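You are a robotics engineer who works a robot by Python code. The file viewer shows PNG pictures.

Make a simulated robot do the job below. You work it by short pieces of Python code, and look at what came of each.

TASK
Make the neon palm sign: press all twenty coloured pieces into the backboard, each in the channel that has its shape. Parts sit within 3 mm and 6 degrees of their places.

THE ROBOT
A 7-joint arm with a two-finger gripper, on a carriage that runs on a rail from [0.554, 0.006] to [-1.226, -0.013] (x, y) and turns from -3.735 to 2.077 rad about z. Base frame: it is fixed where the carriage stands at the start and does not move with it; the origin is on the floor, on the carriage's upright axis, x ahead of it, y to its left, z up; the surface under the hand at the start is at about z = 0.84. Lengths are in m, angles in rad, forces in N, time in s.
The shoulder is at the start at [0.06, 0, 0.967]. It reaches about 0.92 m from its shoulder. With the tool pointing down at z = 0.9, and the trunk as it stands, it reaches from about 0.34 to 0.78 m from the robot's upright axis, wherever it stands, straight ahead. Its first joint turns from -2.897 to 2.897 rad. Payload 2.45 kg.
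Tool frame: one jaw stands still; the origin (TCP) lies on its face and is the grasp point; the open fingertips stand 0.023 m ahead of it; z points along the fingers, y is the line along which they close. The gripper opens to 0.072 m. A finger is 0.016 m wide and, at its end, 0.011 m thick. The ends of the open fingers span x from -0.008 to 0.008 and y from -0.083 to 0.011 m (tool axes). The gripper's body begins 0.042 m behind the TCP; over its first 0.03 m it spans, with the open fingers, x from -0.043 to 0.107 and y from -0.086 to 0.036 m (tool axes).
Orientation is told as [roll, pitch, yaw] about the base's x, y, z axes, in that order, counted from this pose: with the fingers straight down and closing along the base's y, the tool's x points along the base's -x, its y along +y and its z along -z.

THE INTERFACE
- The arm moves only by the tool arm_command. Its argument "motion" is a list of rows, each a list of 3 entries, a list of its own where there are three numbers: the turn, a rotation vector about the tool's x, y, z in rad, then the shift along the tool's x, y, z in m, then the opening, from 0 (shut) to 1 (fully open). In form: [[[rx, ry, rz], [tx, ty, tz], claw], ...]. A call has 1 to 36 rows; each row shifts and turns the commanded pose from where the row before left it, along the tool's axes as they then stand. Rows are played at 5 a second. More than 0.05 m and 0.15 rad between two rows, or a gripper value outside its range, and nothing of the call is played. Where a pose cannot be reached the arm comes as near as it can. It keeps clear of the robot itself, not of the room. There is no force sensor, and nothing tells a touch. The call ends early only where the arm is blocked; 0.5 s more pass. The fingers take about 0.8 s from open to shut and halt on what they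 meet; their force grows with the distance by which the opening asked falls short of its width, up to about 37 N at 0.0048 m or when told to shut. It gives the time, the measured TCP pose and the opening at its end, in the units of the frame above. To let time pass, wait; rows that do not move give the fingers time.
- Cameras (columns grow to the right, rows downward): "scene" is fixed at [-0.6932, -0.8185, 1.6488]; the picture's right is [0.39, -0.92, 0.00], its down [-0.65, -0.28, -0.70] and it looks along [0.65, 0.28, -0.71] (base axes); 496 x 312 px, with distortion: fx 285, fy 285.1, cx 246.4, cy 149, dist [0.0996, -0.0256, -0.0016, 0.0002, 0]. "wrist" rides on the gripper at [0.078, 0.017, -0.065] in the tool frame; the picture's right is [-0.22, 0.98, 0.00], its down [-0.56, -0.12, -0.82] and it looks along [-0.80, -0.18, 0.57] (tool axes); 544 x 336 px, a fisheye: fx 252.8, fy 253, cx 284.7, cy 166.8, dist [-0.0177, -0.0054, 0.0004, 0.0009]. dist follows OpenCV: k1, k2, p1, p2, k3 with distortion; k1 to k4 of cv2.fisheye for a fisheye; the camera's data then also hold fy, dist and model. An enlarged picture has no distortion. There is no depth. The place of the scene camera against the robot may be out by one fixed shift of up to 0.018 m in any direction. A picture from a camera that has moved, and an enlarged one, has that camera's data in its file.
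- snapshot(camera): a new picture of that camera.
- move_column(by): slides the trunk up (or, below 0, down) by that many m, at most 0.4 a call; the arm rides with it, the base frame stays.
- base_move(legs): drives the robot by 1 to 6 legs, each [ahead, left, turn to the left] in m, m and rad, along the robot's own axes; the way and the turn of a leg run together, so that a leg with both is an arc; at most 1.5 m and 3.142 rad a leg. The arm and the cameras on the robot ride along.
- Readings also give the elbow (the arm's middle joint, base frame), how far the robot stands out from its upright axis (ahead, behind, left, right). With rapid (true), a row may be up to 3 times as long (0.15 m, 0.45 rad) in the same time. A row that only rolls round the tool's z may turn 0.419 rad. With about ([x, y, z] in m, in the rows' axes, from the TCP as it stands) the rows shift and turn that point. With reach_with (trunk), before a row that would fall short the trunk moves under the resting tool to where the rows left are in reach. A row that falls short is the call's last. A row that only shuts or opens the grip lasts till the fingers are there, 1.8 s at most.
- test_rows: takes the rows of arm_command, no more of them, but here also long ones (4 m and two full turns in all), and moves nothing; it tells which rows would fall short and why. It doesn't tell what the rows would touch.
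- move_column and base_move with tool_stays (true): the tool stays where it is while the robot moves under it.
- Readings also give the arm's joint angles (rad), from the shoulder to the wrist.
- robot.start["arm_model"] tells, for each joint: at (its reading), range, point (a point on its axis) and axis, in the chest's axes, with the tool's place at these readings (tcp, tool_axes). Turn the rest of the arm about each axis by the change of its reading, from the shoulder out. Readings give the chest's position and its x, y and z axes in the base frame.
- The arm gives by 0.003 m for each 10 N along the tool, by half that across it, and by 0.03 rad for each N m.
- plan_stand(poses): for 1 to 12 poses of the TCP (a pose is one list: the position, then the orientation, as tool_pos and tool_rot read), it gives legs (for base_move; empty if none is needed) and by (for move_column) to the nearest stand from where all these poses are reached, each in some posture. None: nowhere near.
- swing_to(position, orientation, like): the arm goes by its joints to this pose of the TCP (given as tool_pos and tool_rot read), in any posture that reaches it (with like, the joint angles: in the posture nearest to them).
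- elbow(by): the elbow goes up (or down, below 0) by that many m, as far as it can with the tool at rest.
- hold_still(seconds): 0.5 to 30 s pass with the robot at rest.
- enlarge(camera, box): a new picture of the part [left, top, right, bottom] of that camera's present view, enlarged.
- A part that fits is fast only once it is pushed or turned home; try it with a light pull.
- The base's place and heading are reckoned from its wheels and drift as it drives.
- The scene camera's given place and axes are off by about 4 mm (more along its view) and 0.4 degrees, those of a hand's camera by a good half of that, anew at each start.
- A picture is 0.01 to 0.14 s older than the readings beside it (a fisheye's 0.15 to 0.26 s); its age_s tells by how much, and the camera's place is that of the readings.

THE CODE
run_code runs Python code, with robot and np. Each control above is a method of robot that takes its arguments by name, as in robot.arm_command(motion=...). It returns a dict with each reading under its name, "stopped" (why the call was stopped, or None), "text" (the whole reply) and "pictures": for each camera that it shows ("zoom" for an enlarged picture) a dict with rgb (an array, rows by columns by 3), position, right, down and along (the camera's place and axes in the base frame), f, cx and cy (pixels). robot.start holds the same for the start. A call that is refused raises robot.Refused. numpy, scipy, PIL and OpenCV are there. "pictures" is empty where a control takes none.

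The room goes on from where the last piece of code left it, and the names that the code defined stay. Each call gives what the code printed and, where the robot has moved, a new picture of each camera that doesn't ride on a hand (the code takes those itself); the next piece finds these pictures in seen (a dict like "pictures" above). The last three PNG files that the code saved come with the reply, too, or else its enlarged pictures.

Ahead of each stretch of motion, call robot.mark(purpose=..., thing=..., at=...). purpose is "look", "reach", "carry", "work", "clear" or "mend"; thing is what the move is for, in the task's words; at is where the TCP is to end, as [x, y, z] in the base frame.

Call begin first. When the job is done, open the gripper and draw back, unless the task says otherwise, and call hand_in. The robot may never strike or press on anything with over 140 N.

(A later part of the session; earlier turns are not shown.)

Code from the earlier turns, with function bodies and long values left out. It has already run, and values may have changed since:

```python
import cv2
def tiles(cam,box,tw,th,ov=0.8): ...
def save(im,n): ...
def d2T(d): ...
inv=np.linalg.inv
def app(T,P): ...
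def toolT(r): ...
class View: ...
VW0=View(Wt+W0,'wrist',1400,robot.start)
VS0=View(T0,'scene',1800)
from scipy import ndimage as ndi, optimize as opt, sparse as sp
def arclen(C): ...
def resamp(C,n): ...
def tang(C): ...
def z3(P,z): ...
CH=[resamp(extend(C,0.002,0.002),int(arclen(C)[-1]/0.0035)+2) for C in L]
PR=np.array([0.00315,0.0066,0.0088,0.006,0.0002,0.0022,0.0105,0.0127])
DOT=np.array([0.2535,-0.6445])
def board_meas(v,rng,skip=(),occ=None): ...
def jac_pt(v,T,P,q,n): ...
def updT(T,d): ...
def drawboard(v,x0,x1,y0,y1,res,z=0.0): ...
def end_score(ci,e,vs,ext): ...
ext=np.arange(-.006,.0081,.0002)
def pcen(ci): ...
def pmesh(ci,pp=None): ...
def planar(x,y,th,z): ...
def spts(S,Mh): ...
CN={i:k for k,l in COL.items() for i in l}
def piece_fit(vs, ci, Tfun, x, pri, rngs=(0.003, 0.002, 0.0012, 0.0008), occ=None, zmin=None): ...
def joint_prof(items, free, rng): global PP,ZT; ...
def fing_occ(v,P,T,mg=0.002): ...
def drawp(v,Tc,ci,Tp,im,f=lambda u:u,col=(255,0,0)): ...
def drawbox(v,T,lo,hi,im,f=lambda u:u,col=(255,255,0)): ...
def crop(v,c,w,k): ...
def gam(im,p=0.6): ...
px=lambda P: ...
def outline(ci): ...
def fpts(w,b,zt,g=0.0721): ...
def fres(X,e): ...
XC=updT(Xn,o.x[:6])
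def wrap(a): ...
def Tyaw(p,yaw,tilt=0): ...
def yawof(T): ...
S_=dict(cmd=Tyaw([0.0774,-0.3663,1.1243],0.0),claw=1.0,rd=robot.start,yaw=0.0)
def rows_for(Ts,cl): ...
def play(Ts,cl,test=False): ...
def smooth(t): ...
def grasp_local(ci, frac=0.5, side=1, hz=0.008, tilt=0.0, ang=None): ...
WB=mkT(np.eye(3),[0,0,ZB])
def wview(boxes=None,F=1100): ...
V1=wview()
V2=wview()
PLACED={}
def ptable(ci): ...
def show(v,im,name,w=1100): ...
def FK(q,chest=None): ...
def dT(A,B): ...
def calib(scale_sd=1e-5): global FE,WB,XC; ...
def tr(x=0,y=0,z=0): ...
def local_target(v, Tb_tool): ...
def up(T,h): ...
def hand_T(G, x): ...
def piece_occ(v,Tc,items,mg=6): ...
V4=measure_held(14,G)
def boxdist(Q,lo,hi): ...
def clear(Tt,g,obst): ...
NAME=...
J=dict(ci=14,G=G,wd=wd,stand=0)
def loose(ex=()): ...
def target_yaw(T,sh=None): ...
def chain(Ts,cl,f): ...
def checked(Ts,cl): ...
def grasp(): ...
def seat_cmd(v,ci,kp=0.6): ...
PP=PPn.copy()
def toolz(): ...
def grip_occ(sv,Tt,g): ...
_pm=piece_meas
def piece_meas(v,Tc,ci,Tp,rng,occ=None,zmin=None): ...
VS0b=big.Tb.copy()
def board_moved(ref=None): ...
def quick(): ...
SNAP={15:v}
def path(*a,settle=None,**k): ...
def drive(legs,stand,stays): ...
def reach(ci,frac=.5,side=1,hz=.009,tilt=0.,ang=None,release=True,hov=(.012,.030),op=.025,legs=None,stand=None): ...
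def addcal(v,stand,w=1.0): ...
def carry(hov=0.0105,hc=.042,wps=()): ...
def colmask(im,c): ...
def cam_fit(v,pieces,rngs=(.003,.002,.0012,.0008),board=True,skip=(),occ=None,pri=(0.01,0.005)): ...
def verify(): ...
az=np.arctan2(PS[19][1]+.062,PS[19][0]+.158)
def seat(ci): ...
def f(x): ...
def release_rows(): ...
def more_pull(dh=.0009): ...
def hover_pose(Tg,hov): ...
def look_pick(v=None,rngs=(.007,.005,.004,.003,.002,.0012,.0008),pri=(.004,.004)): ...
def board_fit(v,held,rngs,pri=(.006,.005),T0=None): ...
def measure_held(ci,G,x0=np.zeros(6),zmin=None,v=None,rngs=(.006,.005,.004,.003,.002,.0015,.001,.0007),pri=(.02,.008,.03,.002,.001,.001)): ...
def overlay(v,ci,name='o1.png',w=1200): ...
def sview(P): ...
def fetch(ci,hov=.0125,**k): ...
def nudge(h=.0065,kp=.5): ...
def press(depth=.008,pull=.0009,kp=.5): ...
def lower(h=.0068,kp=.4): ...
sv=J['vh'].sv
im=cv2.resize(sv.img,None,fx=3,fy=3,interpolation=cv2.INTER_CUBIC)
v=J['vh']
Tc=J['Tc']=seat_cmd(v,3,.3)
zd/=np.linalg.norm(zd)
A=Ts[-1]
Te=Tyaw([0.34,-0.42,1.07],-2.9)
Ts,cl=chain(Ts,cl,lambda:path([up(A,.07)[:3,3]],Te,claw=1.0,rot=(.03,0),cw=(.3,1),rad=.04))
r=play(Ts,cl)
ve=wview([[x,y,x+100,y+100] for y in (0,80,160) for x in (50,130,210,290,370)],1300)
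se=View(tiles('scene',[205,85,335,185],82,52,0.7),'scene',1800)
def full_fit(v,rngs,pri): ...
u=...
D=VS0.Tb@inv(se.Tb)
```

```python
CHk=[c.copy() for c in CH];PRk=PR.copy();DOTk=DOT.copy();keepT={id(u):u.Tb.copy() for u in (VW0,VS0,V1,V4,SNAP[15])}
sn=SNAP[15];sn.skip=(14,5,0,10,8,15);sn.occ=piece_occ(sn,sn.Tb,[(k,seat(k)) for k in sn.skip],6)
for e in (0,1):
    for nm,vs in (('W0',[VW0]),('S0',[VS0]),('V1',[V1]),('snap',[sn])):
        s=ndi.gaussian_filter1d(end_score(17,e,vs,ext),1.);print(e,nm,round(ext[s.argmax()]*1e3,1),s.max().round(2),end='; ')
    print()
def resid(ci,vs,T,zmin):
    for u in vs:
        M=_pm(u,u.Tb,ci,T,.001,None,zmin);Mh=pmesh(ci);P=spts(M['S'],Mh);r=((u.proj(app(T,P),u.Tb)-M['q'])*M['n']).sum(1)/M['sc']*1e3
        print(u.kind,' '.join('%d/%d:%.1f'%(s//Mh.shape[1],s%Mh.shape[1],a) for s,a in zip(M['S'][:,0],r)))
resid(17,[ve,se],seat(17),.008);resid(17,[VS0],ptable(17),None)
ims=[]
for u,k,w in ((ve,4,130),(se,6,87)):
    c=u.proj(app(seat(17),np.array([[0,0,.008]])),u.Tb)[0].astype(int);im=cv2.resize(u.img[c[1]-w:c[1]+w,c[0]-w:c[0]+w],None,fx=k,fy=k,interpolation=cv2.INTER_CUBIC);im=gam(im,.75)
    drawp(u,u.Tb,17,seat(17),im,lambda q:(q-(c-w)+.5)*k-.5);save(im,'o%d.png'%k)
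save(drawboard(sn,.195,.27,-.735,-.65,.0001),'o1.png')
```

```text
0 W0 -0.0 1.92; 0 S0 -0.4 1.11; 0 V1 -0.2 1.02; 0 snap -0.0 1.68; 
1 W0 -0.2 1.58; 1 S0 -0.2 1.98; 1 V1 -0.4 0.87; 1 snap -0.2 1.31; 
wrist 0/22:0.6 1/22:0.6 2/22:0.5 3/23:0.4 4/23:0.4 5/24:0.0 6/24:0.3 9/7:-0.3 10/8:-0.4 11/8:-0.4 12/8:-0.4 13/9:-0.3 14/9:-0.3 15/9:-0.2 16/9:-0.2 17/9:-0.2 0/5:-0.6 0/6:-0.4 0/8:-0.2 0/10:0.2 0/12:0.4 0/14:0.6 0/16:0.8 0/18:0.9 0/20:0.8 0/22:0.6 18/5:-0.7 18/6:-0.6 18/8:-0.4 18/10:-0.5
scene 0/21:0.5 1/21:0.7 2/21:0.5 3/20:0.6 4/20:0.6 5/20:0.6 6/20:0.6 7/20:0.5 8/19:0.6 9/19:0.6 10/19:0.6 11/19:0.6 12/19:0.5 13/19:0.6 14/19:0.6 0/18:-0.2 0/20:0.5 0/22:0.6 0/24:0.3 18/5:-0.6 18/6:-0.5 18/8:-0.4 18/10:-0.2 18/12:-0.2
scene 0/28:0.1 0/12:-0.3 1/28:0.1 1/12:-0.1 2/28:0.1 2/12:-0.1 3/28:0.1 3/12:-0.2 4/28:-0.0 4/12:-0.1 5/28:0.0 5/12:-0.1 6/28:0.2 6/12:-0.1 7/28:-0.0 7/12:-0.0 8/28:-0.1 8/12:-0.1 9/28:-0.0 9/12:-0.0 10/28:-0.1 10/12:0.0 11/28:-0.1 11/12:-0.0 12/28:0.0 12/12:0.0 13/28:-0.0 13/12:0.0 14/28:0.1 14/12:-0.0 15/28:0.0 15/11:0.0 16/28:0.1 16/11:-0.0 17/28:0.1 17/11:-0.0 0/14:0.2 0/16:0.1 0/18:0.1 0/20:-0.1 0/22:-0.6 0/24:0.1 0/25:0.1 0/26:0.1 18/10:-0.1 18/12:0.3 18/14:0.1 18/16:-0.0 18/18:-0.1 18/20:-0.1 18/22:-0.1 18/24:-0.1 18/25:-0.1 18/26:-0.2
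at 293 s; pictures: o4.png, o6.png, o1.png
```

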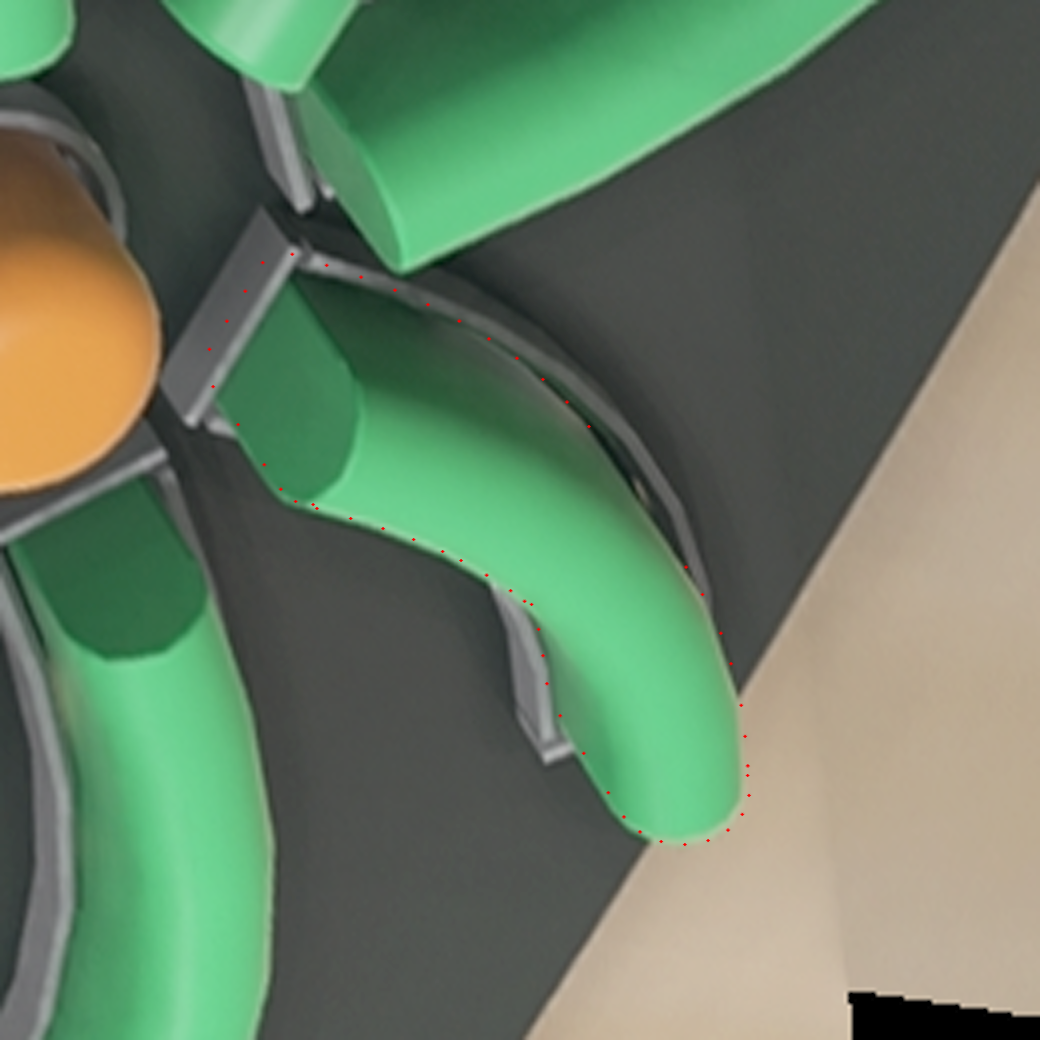

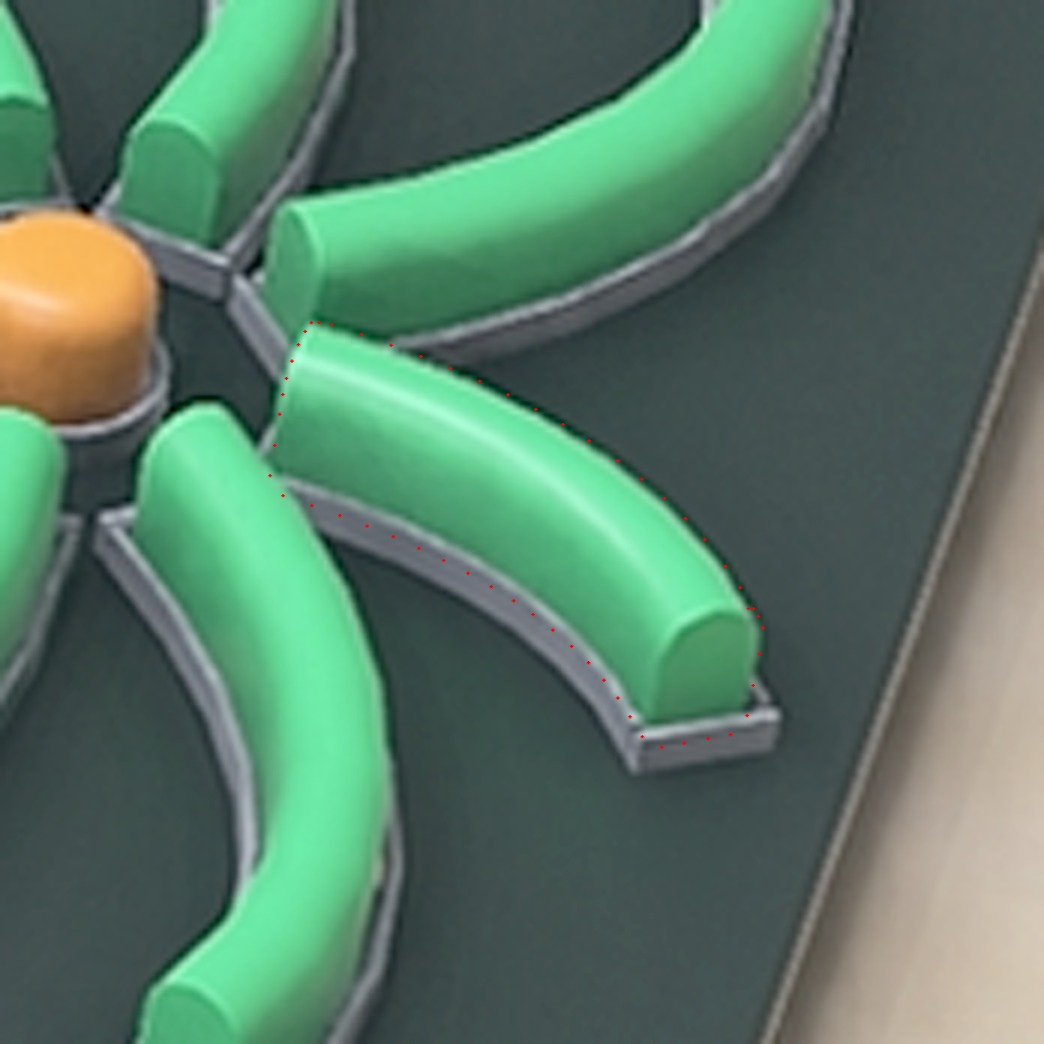

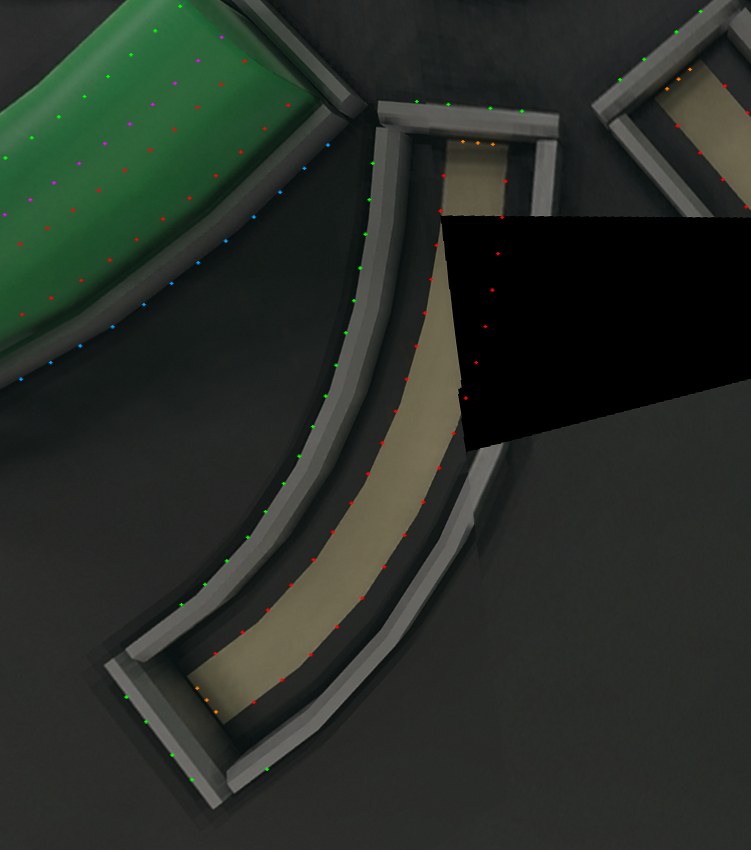

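```python
def polyfit_chain(C,lam=2.5e-8):
    n=len(C);cost=np.full((n,n),np.inf);ln={}
    for i in range(n):
        for j in range(i+2,n+1):
            P=C[i:j];m=P.mean(0);u,s,vt=np.linalg.svd(P-m,full_matrices=False);cost[i,j-1]=s[1]**2+lam;ln[i,j-1]=(m,vt[0])
    best=np.r_[0,np.full(n,np.inf)];prev=np.zeros(n+1,int)
    for j in range(2,n+1):
        c=best[:j-1]+cost[:j-1,j-1];prev[j]=c.argmin();best[j]=c.min()
    segs=[];j=n
    while j>0: segs.append((prev[j],j-1));j=prev[j]
    segs=segs[::-1];V=[C[0]]+[(C[a[1]]+C[b[0]])/2 for a,b in zip(segs,segs[1:])]+[C[-1]];V0=np.array(V)
    def dist(V):
        A,B=V[:-1],V[1:];D=B-A;t=(((C[:,None]-A)*D).sum(-1)/(D*D).sum(-1)).clip(0,1);E=C[:,None]-(A+t[...,None]*D);k=(E*E).sum(-1).argmin(1);r=np.arange(n)
        return (D[k,0]*E[r,k,1]-D[k,1]*E[r,k,0])/np.linalg.norm(D[k],axis=1)
    w=np.full(V0.shape,.02);w[[0,-1]]=.5
    o=opt.least_squares(lambda x:np.r_[dist(x.reshape(-1,2)),((x.reshape(-1,2)-V0)*w).ravel()]*1e3,V0.ravel(),x_scale=.001);V=o.x.reshape(-1,2)
    return V,np.sqrt(np.mean(dist(V)**2))
PL={}
for ci in range(19):
    V,e=polyfit_chain(CH[ci]);D=np.diff(V,axis=0);l=np.linalg.norm(D,axis=1);D/=l[:,None];N=np.c_[-D[:,1],D[:,0]]
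    Nv=np.r_[N[:1],(N[:-1]+N[1:])/(1+(N[:-1]*N[1:]).sum(1))[:,None],N[-1:]];C=[];NN=[]
    for k in range(len(D)):
        for f in np.arange(max(1,round(l[k]/.0035)))/max(1,round(l[k]/.0035)): C.append(V[k]*(1-f)+V[k+1]*f);NN.append(Nv[k]*(1-f)+Nv[k+1]*f)
    PL[ci]=(np.array(C+[V[-1]])-pcen(ci),np.array(NN+[Nv[-1]]));print(ci,len(V),round(e*1e3,3),end='; ')
_pmesh=pmesh;PP=np.r_[PP[:8],.707,.707];PP[1]=.0201;PP[7]=.0008
def pmesh(ci,pp=None):
    pp=PP if pp is None else pp
    if ci==19: return _pmesh(19,pp[:8])
    a,H,rz,eg,dr,dh,de,bv,cx,cz=pp;C,N=PL[ci];C=C+tang(C)[0]*np.linspace(eg,-eg,len(C))[:,None];h=H-rz;b=max(bv,1e-4);j=np.arange(19);k=[0,4,9,14,18]
    pr=np.r_[[[0,0],[a/2,0],[a-bv,0],[a,b],[a,h/3],[a,2*h/3]],np.c_[np.interp(j,k,[a,a*cx,0,-a*cx,-a]),np.interp(j,k,[h,h+rz*cz,H,h+rz*cz,h])],[[-a,2*h/3],[-a,h/3],[-a,b],[bv-a,0],[-a/2,0],[0,0]]]
    return z3(C[:,None]+N[:,None]*pr[None,:,:1],pr[None,:,1])
print()
items=[(ci,[(VS0,VS0.Tb),(V1,V1.Tb),(V2,V2.Tb)]) for ci in (14,5,10,0,8,15)]+[(ci,[(VS0,VS0.Tb),(VW0,VW0.Tb)]) for ci in (1,2,4)]+[(ci,[(VS0,VS0.Tb)]) for ci in (11,13,16,7,17,6)]
for _ in range(3): joint_prof(items,[0,1,2,3,7,8,9],.0008)
```

```text
0 8 0.017; 1 7 0.003; 2 9 0.018; 3 13 0.013; 4 6 0.015; 5 12 0.012; 6 6 0.01; 7 13 0.01; 8 8 0.012; 9 8 0.022; 10 8 0.038; 11 2 0.0; 12 8 0.015; 13 2 0.0; 14 2 0.0; 15 8 0.021; 16 9 0.031; 17 7 0.039; 18 11 0.035; 
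-13.79 [  5.83  19.73   5.2   -0.13  10.96  19.52   5.56   0.06 707.17 696.23] 0.48 [ 0.03  0.02  0.09  0.13  0.02  0.06  3.53 14.23]
-13.84 [  5.82  19.91   5.1   -0.1   10.96  19.52   5.56   0.09 705.76 663.41] 0.47 [ 0.04  0.02  0.1   0.12  0.02  0.04  3.8  13.94]
-13.79 [  5.82  19.84   4.99  -0.11  10.96  19.52   5.56  -0.05 702.37 660.35] 0.47 [0.03 0.02 0.06 0.11 0.02 0.05 4.52 5.42]
at 293 s; pictures: none, as the robot has not moved
```

```python
def endface(v,ci,Tp,e):
    C,N=PL[ci];k=0 if e==0 else -1;a,b=np.meshgrid(np.arange(-.009,.009,.00003),np.arange(.023,-.003,-.00003))
    P=app(Tp,z3(C[k]+a[...,None]*N[k],b));u=v.proj(P,v.Tb).astype(np.float32);im=gam(cv2.remap(v.img,u[...,0],u[...,1],cv2.INTER_CUBIC),.7)
    M=pmesh(ci)[k];q=np.c_[((M[:,:2]-C[k])@N[k]+.009)/.00003,(.023-M[:,2])/.00003];cv2.polylines(im,[(q*16).astype(np.int32)],False,(255,255,0),1,cv2.LINE_AA,4);return im
def near_end(v,ci,Tp): return int(np.argmin([np.linalg.norm(app(Tp,z3(PL[ci][0][k],0))-v.Tb[:3,3]) for k in (0,-1)]))
save(np.concatenate([endface(V2,ci,ptable(ci),near_end(V2,ci,ptable(ci))) for ci in (14,10)],1),'o1.png')
```

```text
at 293 s; pictures: o1.png
```

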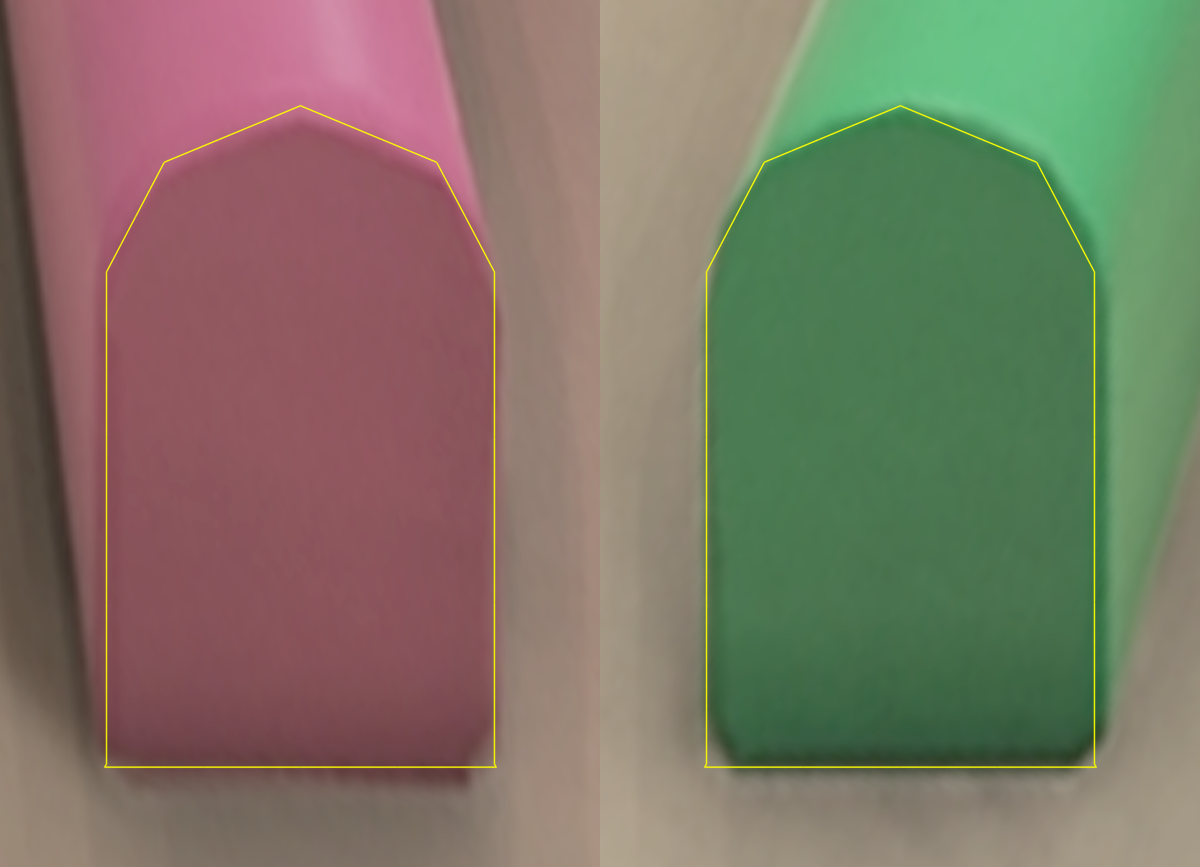

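```python
PP[7]=.001;PP[8:10]=[.707,.707];PP[2]=.0052
for _ in range(2): joint_prof(items,[0,1,2,3],.0008)
def full_fit(v,rngs,pri,ex=(),held=None):
    T0=v.Tb.copy();pw=np.r_[[1/pri[0]]*3,[1/pri[1]]*3];hl=[held] if held else []
    v.pocc=piece_occ(v,v.Tb,hl,8);occ=piece_occ(v,v.Tb,[(k,seat(k)) for k in range(20) if k not in ex]+hl,2)
    for rng in rngs:
        M=board_meas(v,rng,(),occ);L=[(M['S'][:,:3],M['q'],M['n'],M['sc'],np.full(len(M['q']),.0001))]
        for ci in range(19):
            if ci in ex or ci==17: continue
            try: M=_pm(v,v.Tb,ci,seat(ci),rng,v.pocc,.008)
            except (ValueError,IndexError): continue
            L.append((app(seat(ci),spts(M['S'],pmesh(ci))),M['q'],M['n'],M['sc'],np.full(len(M['q']),.00025)))
        P,q,n,sc,sm=[np.concatenate([l[i] for l in L]) for i in range(5)]
        for it in range(6):
            rr,g,Jc=jac_pt(v,v.Tb,P,q,n);s=np.hypot(max(.3,np.median(np.abs(rr))),sm*sc);w=1/s/np.sqrt(1+(rr/(2*s))**2)
            d0=dT(v.Tb,T0);v.Tb=updT(v.Tb,np.linalg.lstsq(np.r_[Jc*w[:,None],np.diag(pw)],-np.r_[rr*w,d0*pw],rcond=None)[0])
    e=1e3*np.abs(rr)/sc;nb=len(L[0][0]);print('walls',nb,np.median(e[:nb]).round(3),'pieces',len(e)-nb,np.median(e[nb:]).round(3))
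VP3,VH3=J['vp'],J['vh']
for u in (ve,se,VP3): full_fit(u,(.001,.0008),(.004,.005))
full_fit(VH3,(.001,.0008),(.004,.005),ex=(3,),held=(3,VH3.Tp))
def report(views,ids=range(20)):
    for ci in ids:
        vs=[]
        for u in views:
            if u is VH3 and ci==3: continue
            try:
                if len(piece_meas(u,u.Tb,ci,seat(ci),.001,None,.008)['q'])>5 and np.linalg.norm(pcen(ci)-u.Tb[:2,3])<(.17 if u in (VP3,VH3) else 9): vs.append((u,u.Tb))
            except (ValueError,IndexError): pass
        x,i=piece_fit(vs,ci,lambda x:seat(ci)@d2T(x),np.zeros(6),[.003,.003,.03,.002,.002,.003] if ci!=19 else [.003,.003,1e-4,.002,.002,.003],(.0015,.001,.0008),zmin=.008)
        print('%2d %-6s'%(ci,CN[ci]),'deg',np.degrees(x[:3]).round(1),'mm',(x[3:]*1e3).round(2),'sd z',(i['sd'][5]*1e3).round(2),[len(M['q']) for M in i['Ms']],i['med'])
report([ve,se,VP3,VH3])
```

```text
-14.36 [  5.92  20.22   5.31   0.    10.96  19.52   5.56   1.   707.   707.  ] 0.49 [0.03 0.01 0.04 0.11 0.02]
-14.42 [  5.92  20.3    5.32   0.01  10.96  19.52   5.56   1.   707.   707.  ] 0.5 [0.03 0.01 0.04 0.11 0.02]
walls 339 0.131 pieces 525 0.253
walls 388 0.157 pieces 732 0.295
walls 92 0.066 pieces 240 0.151
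walls 85 0.055 pieces 212 0.168
 0 blue   deg [ 0.  -0.3  0.4] mm [-0.22 -0.07 -0.01] sd z 0.1 [37, 37, 38] 0.138
 1 blue   deg [ 0.  -0.  -0.4] mm [ 0.27  0.32 -0.42] sd z 0.18 [33, 6] 0.142
 2 orange deg [-0.1 -0.2  0.1] mm [-0.35 -0.29 -0.28] sd z 0.08 [45, 69] 0.109
 3 blue   deg [0.  0.  0.1] mm [ 0.02 -0.    0.01] sd z 0.08 [44, 39] 0.107
 4 yellow deg [ 0.1 -0.1  0.2] mm [-0.08  0.05 -0.38] sd z 0.05 [42, 41] 0.059
 5 blue   deg [-0.   0.2  0.3] mm [-0.    0.03  0.01] sd z 0.04 [16, 59, 71, 71] 0.115
 6 yellow deg [-0.1 -0.  -0. ] mm [-0.06  0.03 -0.49] sd z 0.06 [40, 29] 0.059
 7 pink   deg [ 0.1 -0.1 -0.2] mm [ 0.05  0.02 -0.32] sd z 0.04 [38, 52, 41, 41] 0.096
 8 green  deg [-0.  -0.1 -0. ] mm [-0.13 -0.02 -0.5 ] sd z 0.04 [31, 46] 0.053
 9 green  deg [-0.   0.1 -0.1] mm [-0.11 -0.06 -0.2 ] sd z 0.08 [33, 32] 0.091
10 green  deg [-0.1 -0.  -0.6] mm [ 0.08  0.09 -0.26] sd z 0.06 [50, 54] 0.145
11 pink   deg [-0.1  0.1 -0.3] mm [ 0.07 -0.03 -0.21] sd z 0.05 [23, 23, 22, 22] 0.087
12 green  deg [-0.  -0.2  0.1] mm [ 0.01  0.   -0.35] sd z 0.04 [42, 49] 0.059
13 pink   deg [-0.   0.   0.3] mm [-0.19 -0.06 -0.42] sd z 0.05 [30, 25, 8, 11] 0.048
14 pink   deg [ 0.  -0.   0.3] mm [-0.26 -0.07 -0.37] sd z 0.04 [30, 30, 10, 12] 0.059
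15 green  deg [ 0.  -0.  -0.7] mm [-0.01  0.01 -0.19] sd z 0.07 [39, 37] 0.089
16 green  deg [ 0.  -0.2 -0. ] mm [ 0.    0.03 -0.37] sd z 0.05 [23, 45] 0.074
17 green  deg [ 0.  -0.   0.4] mm [-0.5   0.35 -0.76] sd z 0.07 [29, 26] 0.097
18 white  deg [0.1 0.  0.1] mm [-0.13 -0.06 -0.29] sd z 0.06 [37, 31] 0.135
19 orange deg [-0. -0.  0.] mm [-0.03  0.03  0.57] sd z 0.06 [31, 28] 0.062
at 293 s; pictures: none, as the robot has not moved
```

```python
ZS=0.00025
def seat(ci): return planar(*pcen(ci),-az if ci==19 else 0,ZS)
def refit():
    for u in (ve,se,VP3): full_fit(u,(.001,.0008,.0008),(.004,.005))
    full_fit(VH3,(.001,.0008,.0008),(.004,.005),ex=(3,),held=(3,VH3.Tp))
refit();report([ve,se,VP3,VH3])
```

```text
walls 339 0.055 pieces 526 0.14
walls 385 0.085 pieces 733 0.18
walls 90 0.061 pieces 243 0.163
walls 86 0.066 pieces 212 0.18
 0 blue   deg [ 0.  -0.3  0.4] mm [-0.22 -0.15  0.21] sd z 0.1 [37, 37, 38] 0.143
 1 blue   deg [ 0.  -0.  -0.4] mm [ 0.31  0.21 -0.14] sd z 0.18 [33, 6] 0.14
 2 orange deg [-0.1 -0.2  0.1] mm [-0.28 -0.33 -0.03] sd z 0.08 [52, 69] 0.112
 3 blue   deg [ 0.  -0.   0.1] mm [ 0.04 -0.03  0.2 ] sd z 0.08 [44, 39] 0.109
 4 yellow deg [ 0.1 -0.1  0.2] mm [-0.06  0.04 -0.09] sd z 0.05 [42, 41] 0.06
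 5 blue   deg [-0.   0.1  0.3] mm [0.03 0.01 0.2 ] sd z 0.04 [15, 60, 71, 71] 0.11
 6 yellow deg [-0.1 -0.  -0.1] mm [-0.02  0.02 -0.23] sd z 0.06 [40, 29] 0.06
 7 pink   deg [ 0.1 -0.1 -0.2] mm [ 0.09  0.01 -0.1 ] sd z 0.04 [38, 52, 42, 41] 0.087
 8 green  deg [-0.1 -0.1 -0.1] mm [-0.08 -0.03 -0.23] sd z 0.04 [31, 46] 0.046
 9 green  deg [-0.   0.1 -0.1] mm [-0.12 -0.07  0.11] sd z 0.08 [33, 32] 0.088
10 green  deg [-0.1 -0.  -0.6] mm [0.06 0.09 0.06] sd z 0.06 [50, 54] 0.139
11 pink   deg [-0.1  0.  -0.2] mm [ 0.09 -0.04  0.03] sd z 0.05 [22, 23, 22, 22] 0.098
12 green  deg [-0.  -0.2  0.1] mm [ 0.07  0.   -0.08] sd z 0.04 [42, 49] 0.057
13 pink   deg [ 0.  -0.   0.4] mm [-0.16 -0.07 -0.17] sd z 0.05 [30, 25, 8, 11] 0.038
14 pink   deg [ 0.  -0.   0.4] mm [-0.22 -0.07 -0.13] sd z 0.05 [31, 30, 10, 12] 0.09
15 green  deg [-0.   0.  -0.7] mm [0.03 0.03 0.12] sd z 0.07 [39, 36] 0.085
16 green  deg [-0.  -0.2 -0. ] mm [-0.01  0.03 -0.03] sd z 0.05 [23, 45] 0.064
17 green  deg [ 0.  -0.   0.4] mm [-0.51  0.35 -0.44] sd z 0.07 [29, 26] 0.106
18 white  deg [0.1 0.1 0.2] mm [-0.04 -0.04 -0.01] sd z 0.05 [38, 31] 0.111
19 orange deg [-0. -0.  0.] mm [-0.03  0.03  0.87] sd z 0.06 [31, 28] 0.067
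at 293 s; pictures: none, as the robot has not moved
```

```python
pmesh_poly,PP_poly=pmesh,PP.copy()
PP=np.array([5.91,19.81,5.94,-0.04,10.96,19.52,5.56,0.34])*1e-3;pmesh=_pmesh;ZS=.0007;refit()
G17,wd17=grasp_local(17,.5,-1,.0088);Tg=WB@seat(17)@G17;Tg[:2,3]-=[.002,-.002]
robot.mark(purpose='mend',thing=NAME[17],at=Tg[:3,3].tolist())
Tm=Tyaw([0.275,-0.545,1.0],-2.3);Ts,cl=path([],Tm,claw=.019/.072,settle=3,cw=(.1,1));checked(Ts,cl);r=play(Ts,cl)
vm=wview([[x,y,x+90,y+90] for y in (0,72,144) for x in (40,112,184,256,328,400)],1400);vm.cmd=S_['cmd'].copy();vm.Tb=inv(WB)@updT(vm.cmd,np.r_[dT(toolT(r),vm.cmd)[:3],.002,.001,-.001])@XC
full_fit(vm,(.006,.004,.003,.002,.001,.0008),(.008,.006))
report([ve,se,vm,VP3,VH3]);save(cv2.resize(vm.img,None,fx=.42,fy=.42,interpolation=cv2.INTER_AREA),'o1.png')
```

```text
walls 340 0.058 pieces 538 0.102
walls 386 0.084 pieces 740 0.133
walls 92 0.058 pieces 243 0.13
walls 86 0.063 pieces 212 0.156
t 294.7 rows 9 stopped None err mm [-0.1  0.9  0.2] mrad [-7.1  1.   3. ] grip 0.0189 q [0.239, 0.431, 0.007, 1.691, -0.332, 1.19, 0.168]
walls 313 0.062 pieces 519 0.127
 0 blue   deg [ 0.1 -0.1  0.6] mm [-0.14  0.    0.11] sd z 0.05 [38, 25, 38, 37] 0.13
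 1 blue   deg [-0.  -0.  -0.5] mm [ 0.22  0.09 -0.13] sd z 0.06 [32, 27, 6] 0.089
 2 orange deg [-0.1 -0.1  0.1] mm [-0.01 -0.31 -0.15] sd z 0.06 [51, 70, 69] 0.064
 3 blue   deg [ 0.  -0.1 -0.1] mm [ 0.05  0.05 -0.02] sd z 0.05 [43, 32, 37] 0.07
 4 yellow deg [ 0.1 -0.   0.1] mm [-0.02  0.07 -0.06] sd z 0.04 [45, 43, 44] 0.035
 5 blue   deg [ 0.  -0.   0.3] mm [0.01 0.03 0.04] sd z 0.04 [14, 57, 36, 69, 68] 0.106
 6 yellow deg [-0.  -0.  -0.2] mm [-0.03  0.01 -0.17] sd z 0.05 [41, 29, 40] 0.047
 7 pink   deg [-0.  -0.  -0.2] mm [ 0.01 -0.1  -0.04] sd z 0.03 [42, 53, 33, 44, 45] 0.092
 8 green  deg [-0.  -0.  -0.1] mm [-0.09 -0.06 -0.08] sd z 0.04 [31, 43, 12] 0.043
 9 green  deg [ 0.1 -0.  -0.4] mm [ 0.04 -0.    0.03] sd z 0.08 [36, 35, 38] 0.067
10 green  deg [ 0.1  0.  -0.5] mm [0.11 0.14 0.08] sd z 0.06 [50, 53, 46] 0.077
11 pink   deg [-0.   0.  -0.2] mm [ 0.04  0.03 -0.09] sd z 0.05 [23, 23, 21, 21] 0.086
12 green  deg [-0.1 -0.1 -0. ] mm [ 0.01 -0.06  0.  ] sd z 0.04 [46, 52, 19] 0.047
13 pink   deg [-0.   0.   0.4] mm [-0.04  0.03 -0.07] sd z 0.05 [26, 24, 9, 11] 0.038
14 pink   deg [0.  0.  0.3] mm [-0.09 -0.02 -0.09] sd z 0.04 [31, 31, 9, 12] 0.045
15 green  deg [-0.1  0.1 -0.6] mm [ 0.   -0.09  0.02] sd z 0.06 [42, 40, 27] 0.057
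16 green  deg [-0.1  0.  -0. ] mm [ 0.04 -0.04  0.03] sd z 0.04 [23, 45, 41] 0.06
17 green  deg [ 0.2 -0.1  0.3] mm [-0.28  0.53 -0.42] sd z 0.07 [30, 25, 29] 0.076
18 white  deg [-0.  -0.   0.1] mm [-0.12 -0.13 -0.05] sd z 0.05 [37, 31, 22] 0.07
19 orange deg [-0. -0. -0.] mm [-0.02 -0.03  0.4 ] sd z 0.06 [31, 28, 32] 0.072
at 295 s; pictures: scene, o1.png
```

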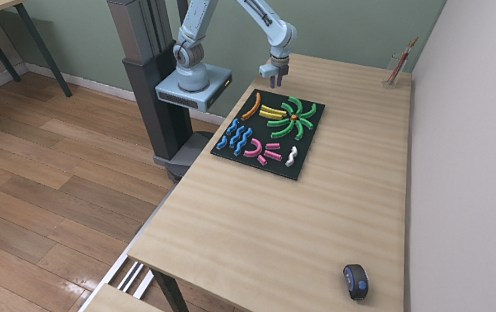

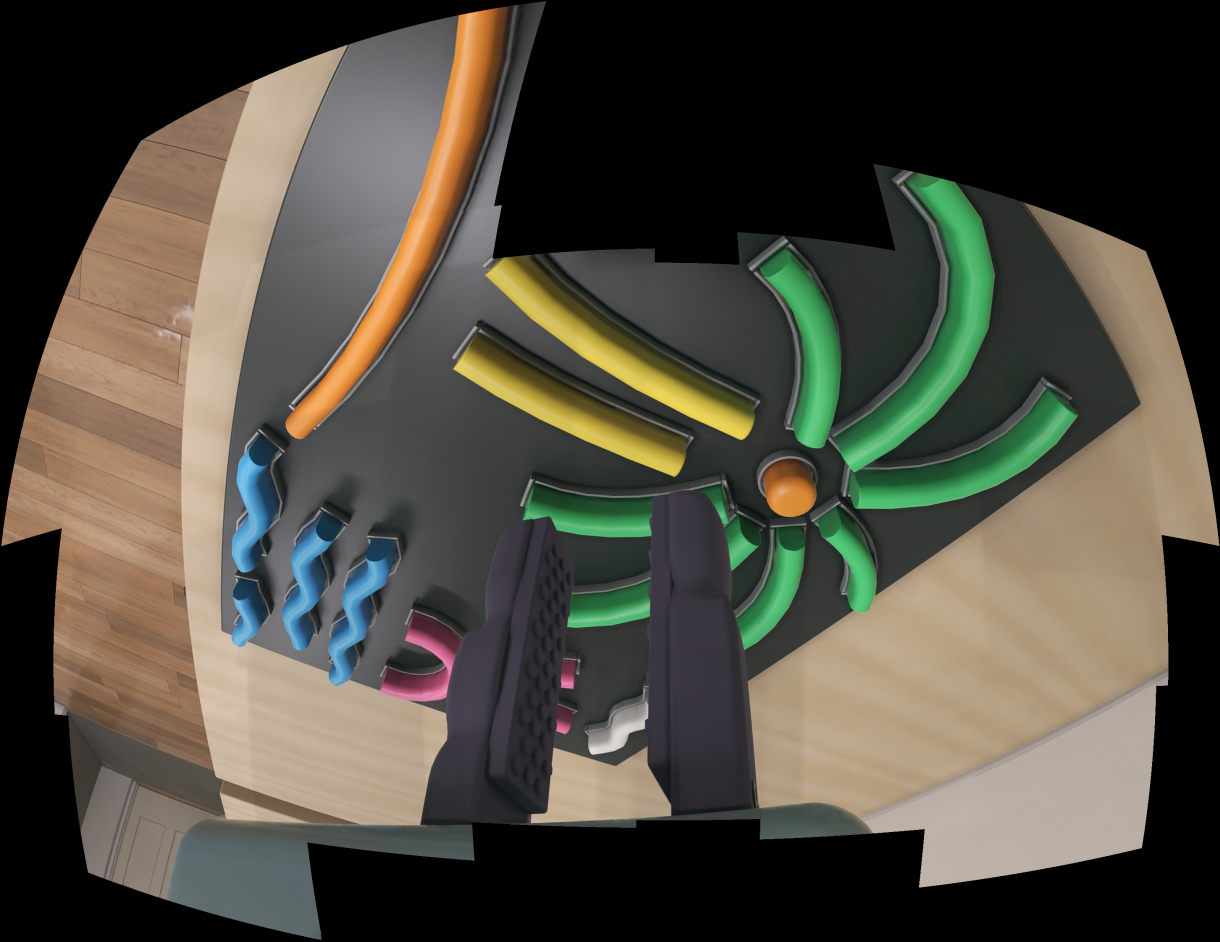

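```python
for ci in (2,17,6,10):
  for u in (ve,vm,se):
    occ=piece_occ(u,u.Tb,[(k,seat(k)) for k in range(20)],1)
    try: M=board_meas(u,.001,tuple(k for k in range(20) if k!=ci),occ)
    except ValueError: continue
    S=M['S'];rr=((u.proj(S[:,:3],u.Tb)-M['q'])*M['n']).sum(1)/M['sc']*1e3;o=[]
    for ty in (1,2):
        for sd in (1,-1):
            m=(S[:,10]==ty)&(S[:,14]==sd)
            if m.sum()>3: o.append('ty%d side%d n%d shift %.2f'%(ty,sd,m.sum(),-np.median(rr[m])*sd))
    print(ci,u.kind,o)
resid(2,[ve,vm,se],seat(2),.008)
def strip_img(u,ci,z,res=.00012):
    C=resamp(CH[ci],int(arclen(CH[ci])[-1]/res));C=ndi.gaussian_filter1d(C,15,axis=0,mode='nearest');c=pcen(ci)
    return gam(u.ortho(c[0]-.105,c[0]+.105,c[1]-.025,c[1]+.035,z,.00015,u.Tb),.7)
save(np.concatenate([strip_img(ve,2,.005),strip_img(vm,2,.005)],0),'o1.png')
```

```text
2 wrist ['ty1 side1 n13 shift -0.04', 'ty1 side-1 n13 shift 0.13']
2 wrist ['ty1 side1 n20 shift -0.02', 'ty1 side-1 n7 shift 0.12']
2 scene ['ty2 side-1 n25 shift 0.04']
17 wrist ['ty1 side-1 n4 shift -0.03']
17 wrist ['ty1 side-1 n4 shift 0.01']
17 scene ['ty2 side1 n15 shift 0.08']
6 wrist ['ty2 side-1 n15 shift 0.03']
6 wrist ['ty2 side-1 n27 shift 0.07']
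6 scene ['ty2 side1 n26 shift 0.10']
10 wrist ['ty1 side1 n6 shift -0.07', 'ty1 side-1 n4 shift 0.00', 'ty2 side1 n29 shift 0.06']
10 wrist ['ty2 side1 n35 shift 0.04']
10 scene ['ty2 side1 n23 shift -0.12']
wrist 12/22:-0.3 13/22:-0.3 14/22:-0.4 15/22:-0.3 16/22:-0.3 17/22:-0.3 18/22:-0.3 19/22:-0.3 20/22:-0.3 21/23:-0.3 22/23:-0.3 23/23:-0.4 24/23:-0.4 25/23:-0.4 26/23:-0.4 27/23:-0.4 28/23:-0.6 29/23:-0.2 30/23:-0.1 31/23:-0.1 32/23:-0.2 33/23:-0.1 34/23:-0.2 35/24:-0.2 36/24:-0.2 37/24:-0.2 38/24:-0.2 39/24:-0.2 40/24:-0.2 41/24:-0.3 42/24:-0.3 42/6:0.1 43/24:-0.3 43/6:0.1 44/24:-0.3 44/6:0.1 45/24:-0.2 45/6:0.1 46/24:-0.2 46/6:0.1 47/24:-0.3 47/6:0.1 48/6:0.1 49/6:0.1 50/6:0.0 51/6:-0.0 52/7:0.0 53/7:0.1 54/7:0.1 55/7:0.2 56/6:-0.3
wrist 0/23:-0.5 1/23:-0.4 2/23:-0.4 3/23:-0.4 4/23:-0.4 5/23:-0.4 6/23:-0.4 7/24:-0.5 8/24:-0.4 8/6:0.1 9/24:-0.4 9/6:0.3 10/24:-0.4 10/6:0.3 11/24:-0.4 11/6:0.3 12/24:-0.4 12/6:0.3 13/6:0.3 14/7:0.4 15/7:0.3 16/7:0.3 17/7:0.3 18/7:0.3 19/7:0.3 20/7:0.3 21/7:0.1 22/7:0.4 23/7:0.4 24/7:0.4 25/7:0.4 26/7:0.4 27/7:0.4 28/7:0.4 29/7:0.3 30/7:0.3 31/7:0.3 32/7:0.3 33/7:0.4 34/7:0.4 35/8:0.1 36/8:0.2 37/8:0.2 38/8:0.2 39/8:0.2 40/8:0.1 41/8:0.2 42/8:0.2 43/8:0.2 44/8:0.1 45/8:0.1 46/8:0.1 47/8:0.1 48/8:0.2 49/8:0.1 50/8:0.1 51/8:0.0 52/8:0.1 0/5:0.3 0/6:0.5 0/8:0.6 0/10:0.6 0/12:0.6 0/14:0.5 0/16:0.4 0/18:0.2 0/20:-0.1 0/22:-0.4 0/24:-0.8
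scene 0/10:0.5 1/10:0.6 2/10:0.6 3/10:0.6 4/10:0.6 5/10:0.6 6/10:0.6 7/10:0.6 8/10:0.6 9/10:0.5 10/10:0.5 11/10:0.6 12/10:0.6 13/10:0.6 14/10:0.6 15/9:0.6 16/9:0.5 17/9:0.5 18/9:0.5 19/9:0.4 20/9:0.4 21/9:0.4 22/9:0.3 23/9:0.4 24/9:0.4 25/9:0.4 26/9:0.3 27/9:0.3 28/8:0.2 29/8:0.2 30/8:0.1 31/8:0.2 32/8:0.3 33/8:0.1 34/8:-0.3 35/7:-0.5 36/7:-0.5 37/7:-0.5 38/7:-0.7 39/7:-1.4 40/7:0.4 41/7:0.4 42/6:0.3 43/6:0.3 44/6:0.2 45/6:-0.5 46/6:-1.1 47/6:-0.8 49/23:-0.9 50/23:-1.0 51/23:-1.0 52/23:-0.4 53/23:-0.0 54/23:-0.1 55/23:-0.2 0/5:0.3 0/6:0.5 0/8:0.8 0/10:0.7 0/12:-0.3 56/5:-0.0 56/6:0.1 56/8:0.2 56/10:0.3 56/12:0.2 56/14:0.3 56/16:0.2 56/18:0.2 56/20:0.1 56/22:0.0 56/24:-0.6
at 295 s; pictures: o1.png
```

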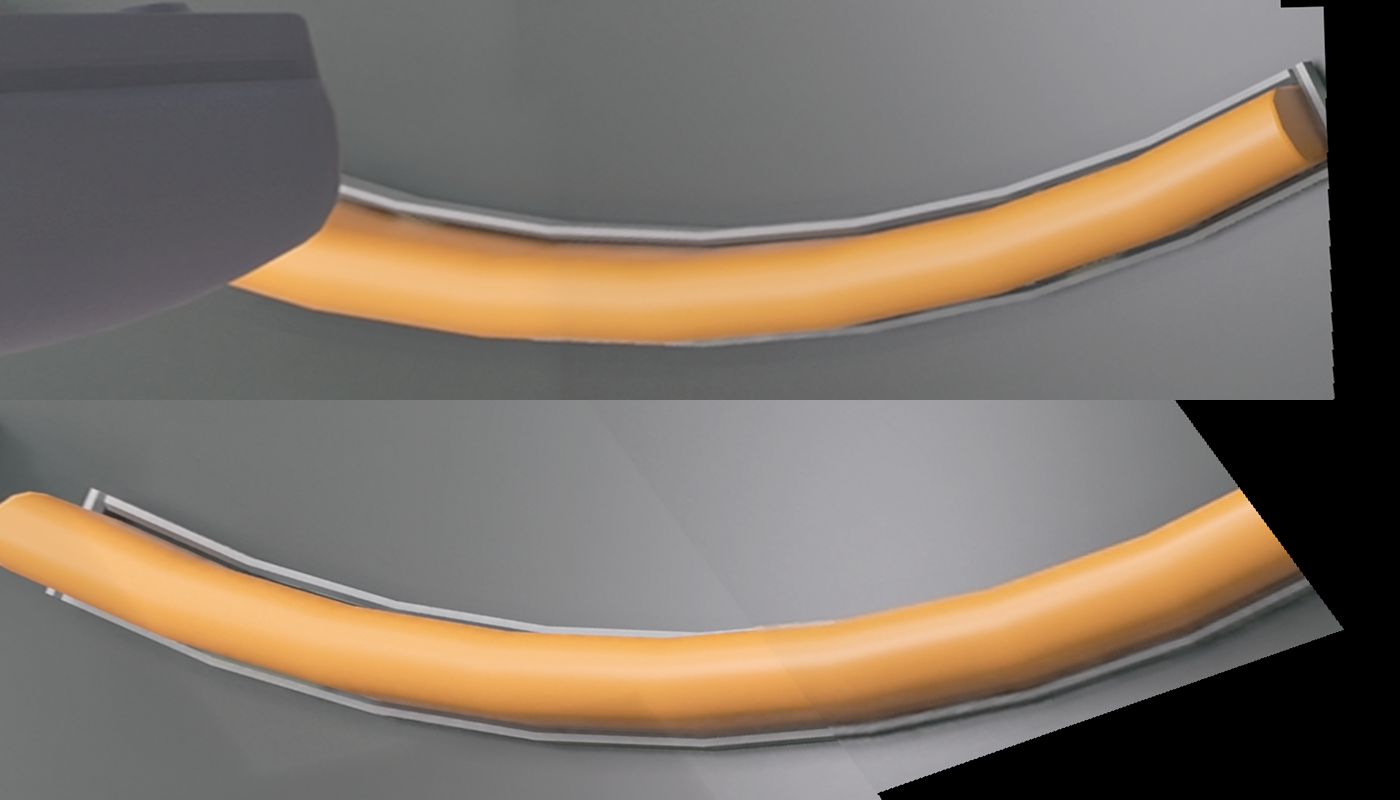

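```python
def over_seated(ci,side,via=None,pre=([],[])):
    G,wd=grasp_local(ci,.5,side,.0088);Tg=WB@seat(ci)@G;Tg[:2,3]-=J['eb'];Th=up(Tg@tr(0,.002,0),.019);op=(wd+.0065)/.072
    if abs(op-(pre[1][-1] if pre[1] else S_['claw']))<.045: op=pre[1][-1] if pre[1] else S_['claw']
    wp=[up(Th,.02)[:3,3]]
    f=lambda:path((via or [])+wp,Th,dyaw=target_yaw(Th)-S_['yaw'],claw=op,rot=(.022 if via else 0,.012),cw=(.4,1),rad=.025)
    Ts,cl=chain(*pre,f) if pre[0] else f();checked(Ts,cl)
    robot.mark(purpose='mend',thing=NAME[ci],at=Tg[:3,3].tolist());r=play(Ts,cl);J.update(ci=ci,G=G,wd=wd)
    v=wview();v.cmd=S_['cmd'].copy();v.Tb=inv(WB)@updT(v.cmd,np.r_[dT(toolT(r),v.cmd)[:3]*.7,J['eb'],-.001])@XC
    print(board_fit(v,(None,None),(.006,.005,.004,.003,.002,.0015,.001,.0007)),(dT(WB@v.Tb@inv(XC),v.cmd)*1e3).round(1));J['v']=v;v.Tp=seat(ci);overlay(v,ci,w=800)
    print('clear',clear(seat(ci)@G@tr(0,.002),r['grip_width'],[(k,seat(k)) for k in range(20) if k!=ci]))
J['eb']=np.array([.002,-.002]);over_seated(17,-1)
```

```text
t 296.6 rows 9 stopped None err mm [2.6 1.3 1.5] mrad [-2.4  4.2 -0.8] grip 0.0189 q [0.251, 0.916, 0.058, 1.075, -0.436, 1.358, -0.157]
(133, np.float64(0.065), 327, np.float64(0.112)) [-1.9  4.1  2.6  3.8 -0.   0.2]
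clear (np.float64(5.7), 'M15')
at 297 s; pictures: scene, o1.png
```

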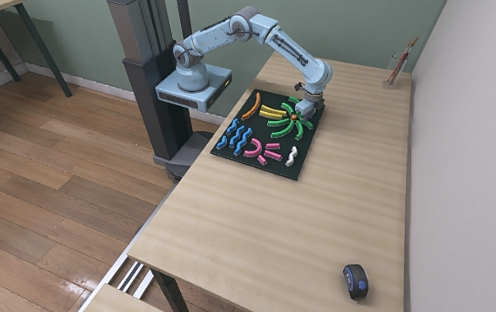

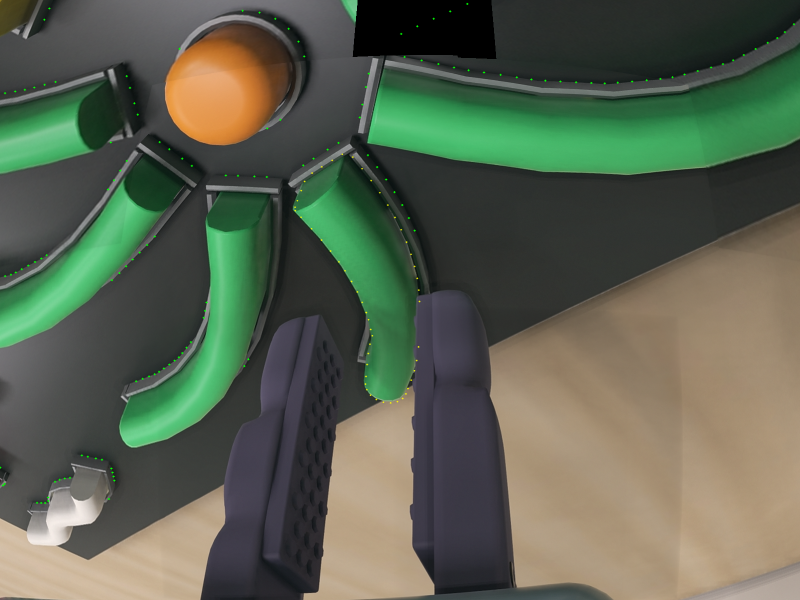

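```python
def regrip_test(dh=.0016):
    ci,G,v=J['ci'],J['G'],J['v'];Tg,e=local_target(v,seat(ci)@G);B=Tg@tr(0,.002,0);C=Tg@tr(0,-.0003,0);c=S_['claw']
    r=play([up(B,.016),up(B,.009),up(B,.003),B,C,C,C],[c]*5+[0,0])
    def look():
        w=wview();w.cmd=S_['cmd'].copy();w.Tb=seat(ci)@G@XC
        w=measure_held(ci,G,np.zeros(6),zmin=.0065,v=w,rngs=(.004,.003,.002,.0015,.001,.0007),pri=(.02,.008,.02,.002,.001,.0015));return w
    a=look();r=play([up(C,dh)]*4,[0]*4);b=look();overlay(b,ci,w=700)
    d=((b.Tb@inv(XC))[:3,3]-(a.Tb@inv(XC))[:3,3])*1e3;print('hand rose mm',d.round(2),'piece rose',round((b.Tp[2,3]-a.Tp[2,3])*1e3,2));J['vh']=b;J['C']=C;return d[2]
rise=regrip_test()
```

```text
t 298.7 rows 7 stopped None err mm [1.1 0.8 0.2] mrad [-6.   6.9 -0.1] grip 0.0117 q [0.258, 0.944, 0.059, 1.079, -0.422, 1.314, -0.145]
in hand [-18.3   4.6 -11.6   1.6   0.5  -0.2] mono [-8.8  0.2 -9.9  0.8  0.1  0.7] sd [14.9  4.4  3.2  0.1  0.1  0.1] [14, 20] 0.073 | board 138.0 0.062 273.0 0.118
piece vs seat (mrad, mm) [ -8.7 -14.9  11.2   0.3  -0.2  -0.3] tool vis-cmd [-7.4  7.8  2.3  3.1 -1.4 -0.2]
t 299.6 rows 4 stopped None err mm [ 1.1  0.8 -1.4] mrad [-7.7  5.5 -1.1] grip 0.0117 q [0.258, 0.944, 0.059, 1.079, -0.421, 1.316, -0.145]
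in hand [-12.9   5.8 -12.    1.6   0.6  -0.2] mono [ -8.6   0.2 -10.5   0.9   0.1   0.7] sd [14.5  4.4  3.2  0.1  0.1  0.1] [14, 19] 0.052 | board 133.0 0.056 274.0 0.119
piece vs seat (mrad, mm) [ -4.8 -10.6  11.3   0.3  -0.2  -0.2] tool vis-cmd [-6.8  7.6  1.9  3.1 -1.4 -1.8]
hand rose mm [ 0.   -0.02  0.  ] piece rose 0.03
at 300 s; pictures: scene, o1.png
```

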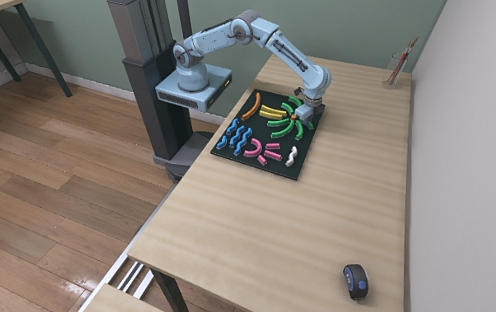

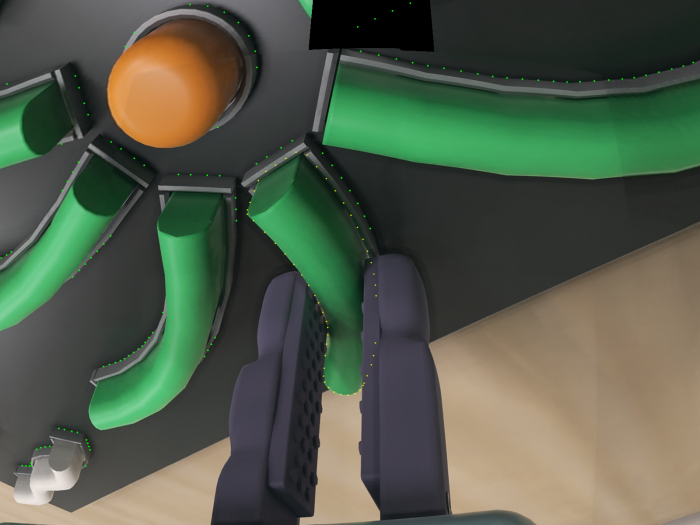

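```python
def step_up(h):
    w=J['vh'];r=play([up(J['C'],h)]*4,[0]*4);v=wview();v.cmd=S_['cmd'].copy();v.Tb=w.Tb.copy()
    v=measure_held(J['ci'],J['G'],w.x,zmin=.0065,v=v,rngs=(.004,.003,.002,.0015,.001,.0007),pri=(.02,.008,.02,.002,.001,.0015))
    d=dT(v.Tb@inv(XC),w.Tb@inv(XC))*1e3;print('hand moved',d.round(2));J['vh']=v;overlay(v,J['ci'],w=600);return d[5]
rise=step_up(.0025)
```

```text
t 300.5 rows 4 stopped None err mm [ 1.1  0.8 -2.2] mrad [-5.9  4.7 -1.1] grip 0.0117 q [0.258, 0.944, 0.059, 1.079, -0.421, 1.316, -0.145]
in hand [-16.6   6.5 -12.1   1.6   0.6  -0.2] mono [-12.6   6.8  -8.3   1.4   0.3   0.1] sd [14.5  4.4  3.2  0.1  0.1  0.1] [14, 19] 0.053 | board 137.0 0.057 275.0 0.116
piece vs seat (mrad, mm) [ -6.2 -16.   11.2   0.3  -0.1  -0.2] tool vis-cmd [-7.2  5.9  1.7  3.1 -1.4 -2.6]
hand moved [-0.44 -1.69 -0.22 -0.03  0.03  0.04]
at 301 s; pictures: scene, o1.png
```

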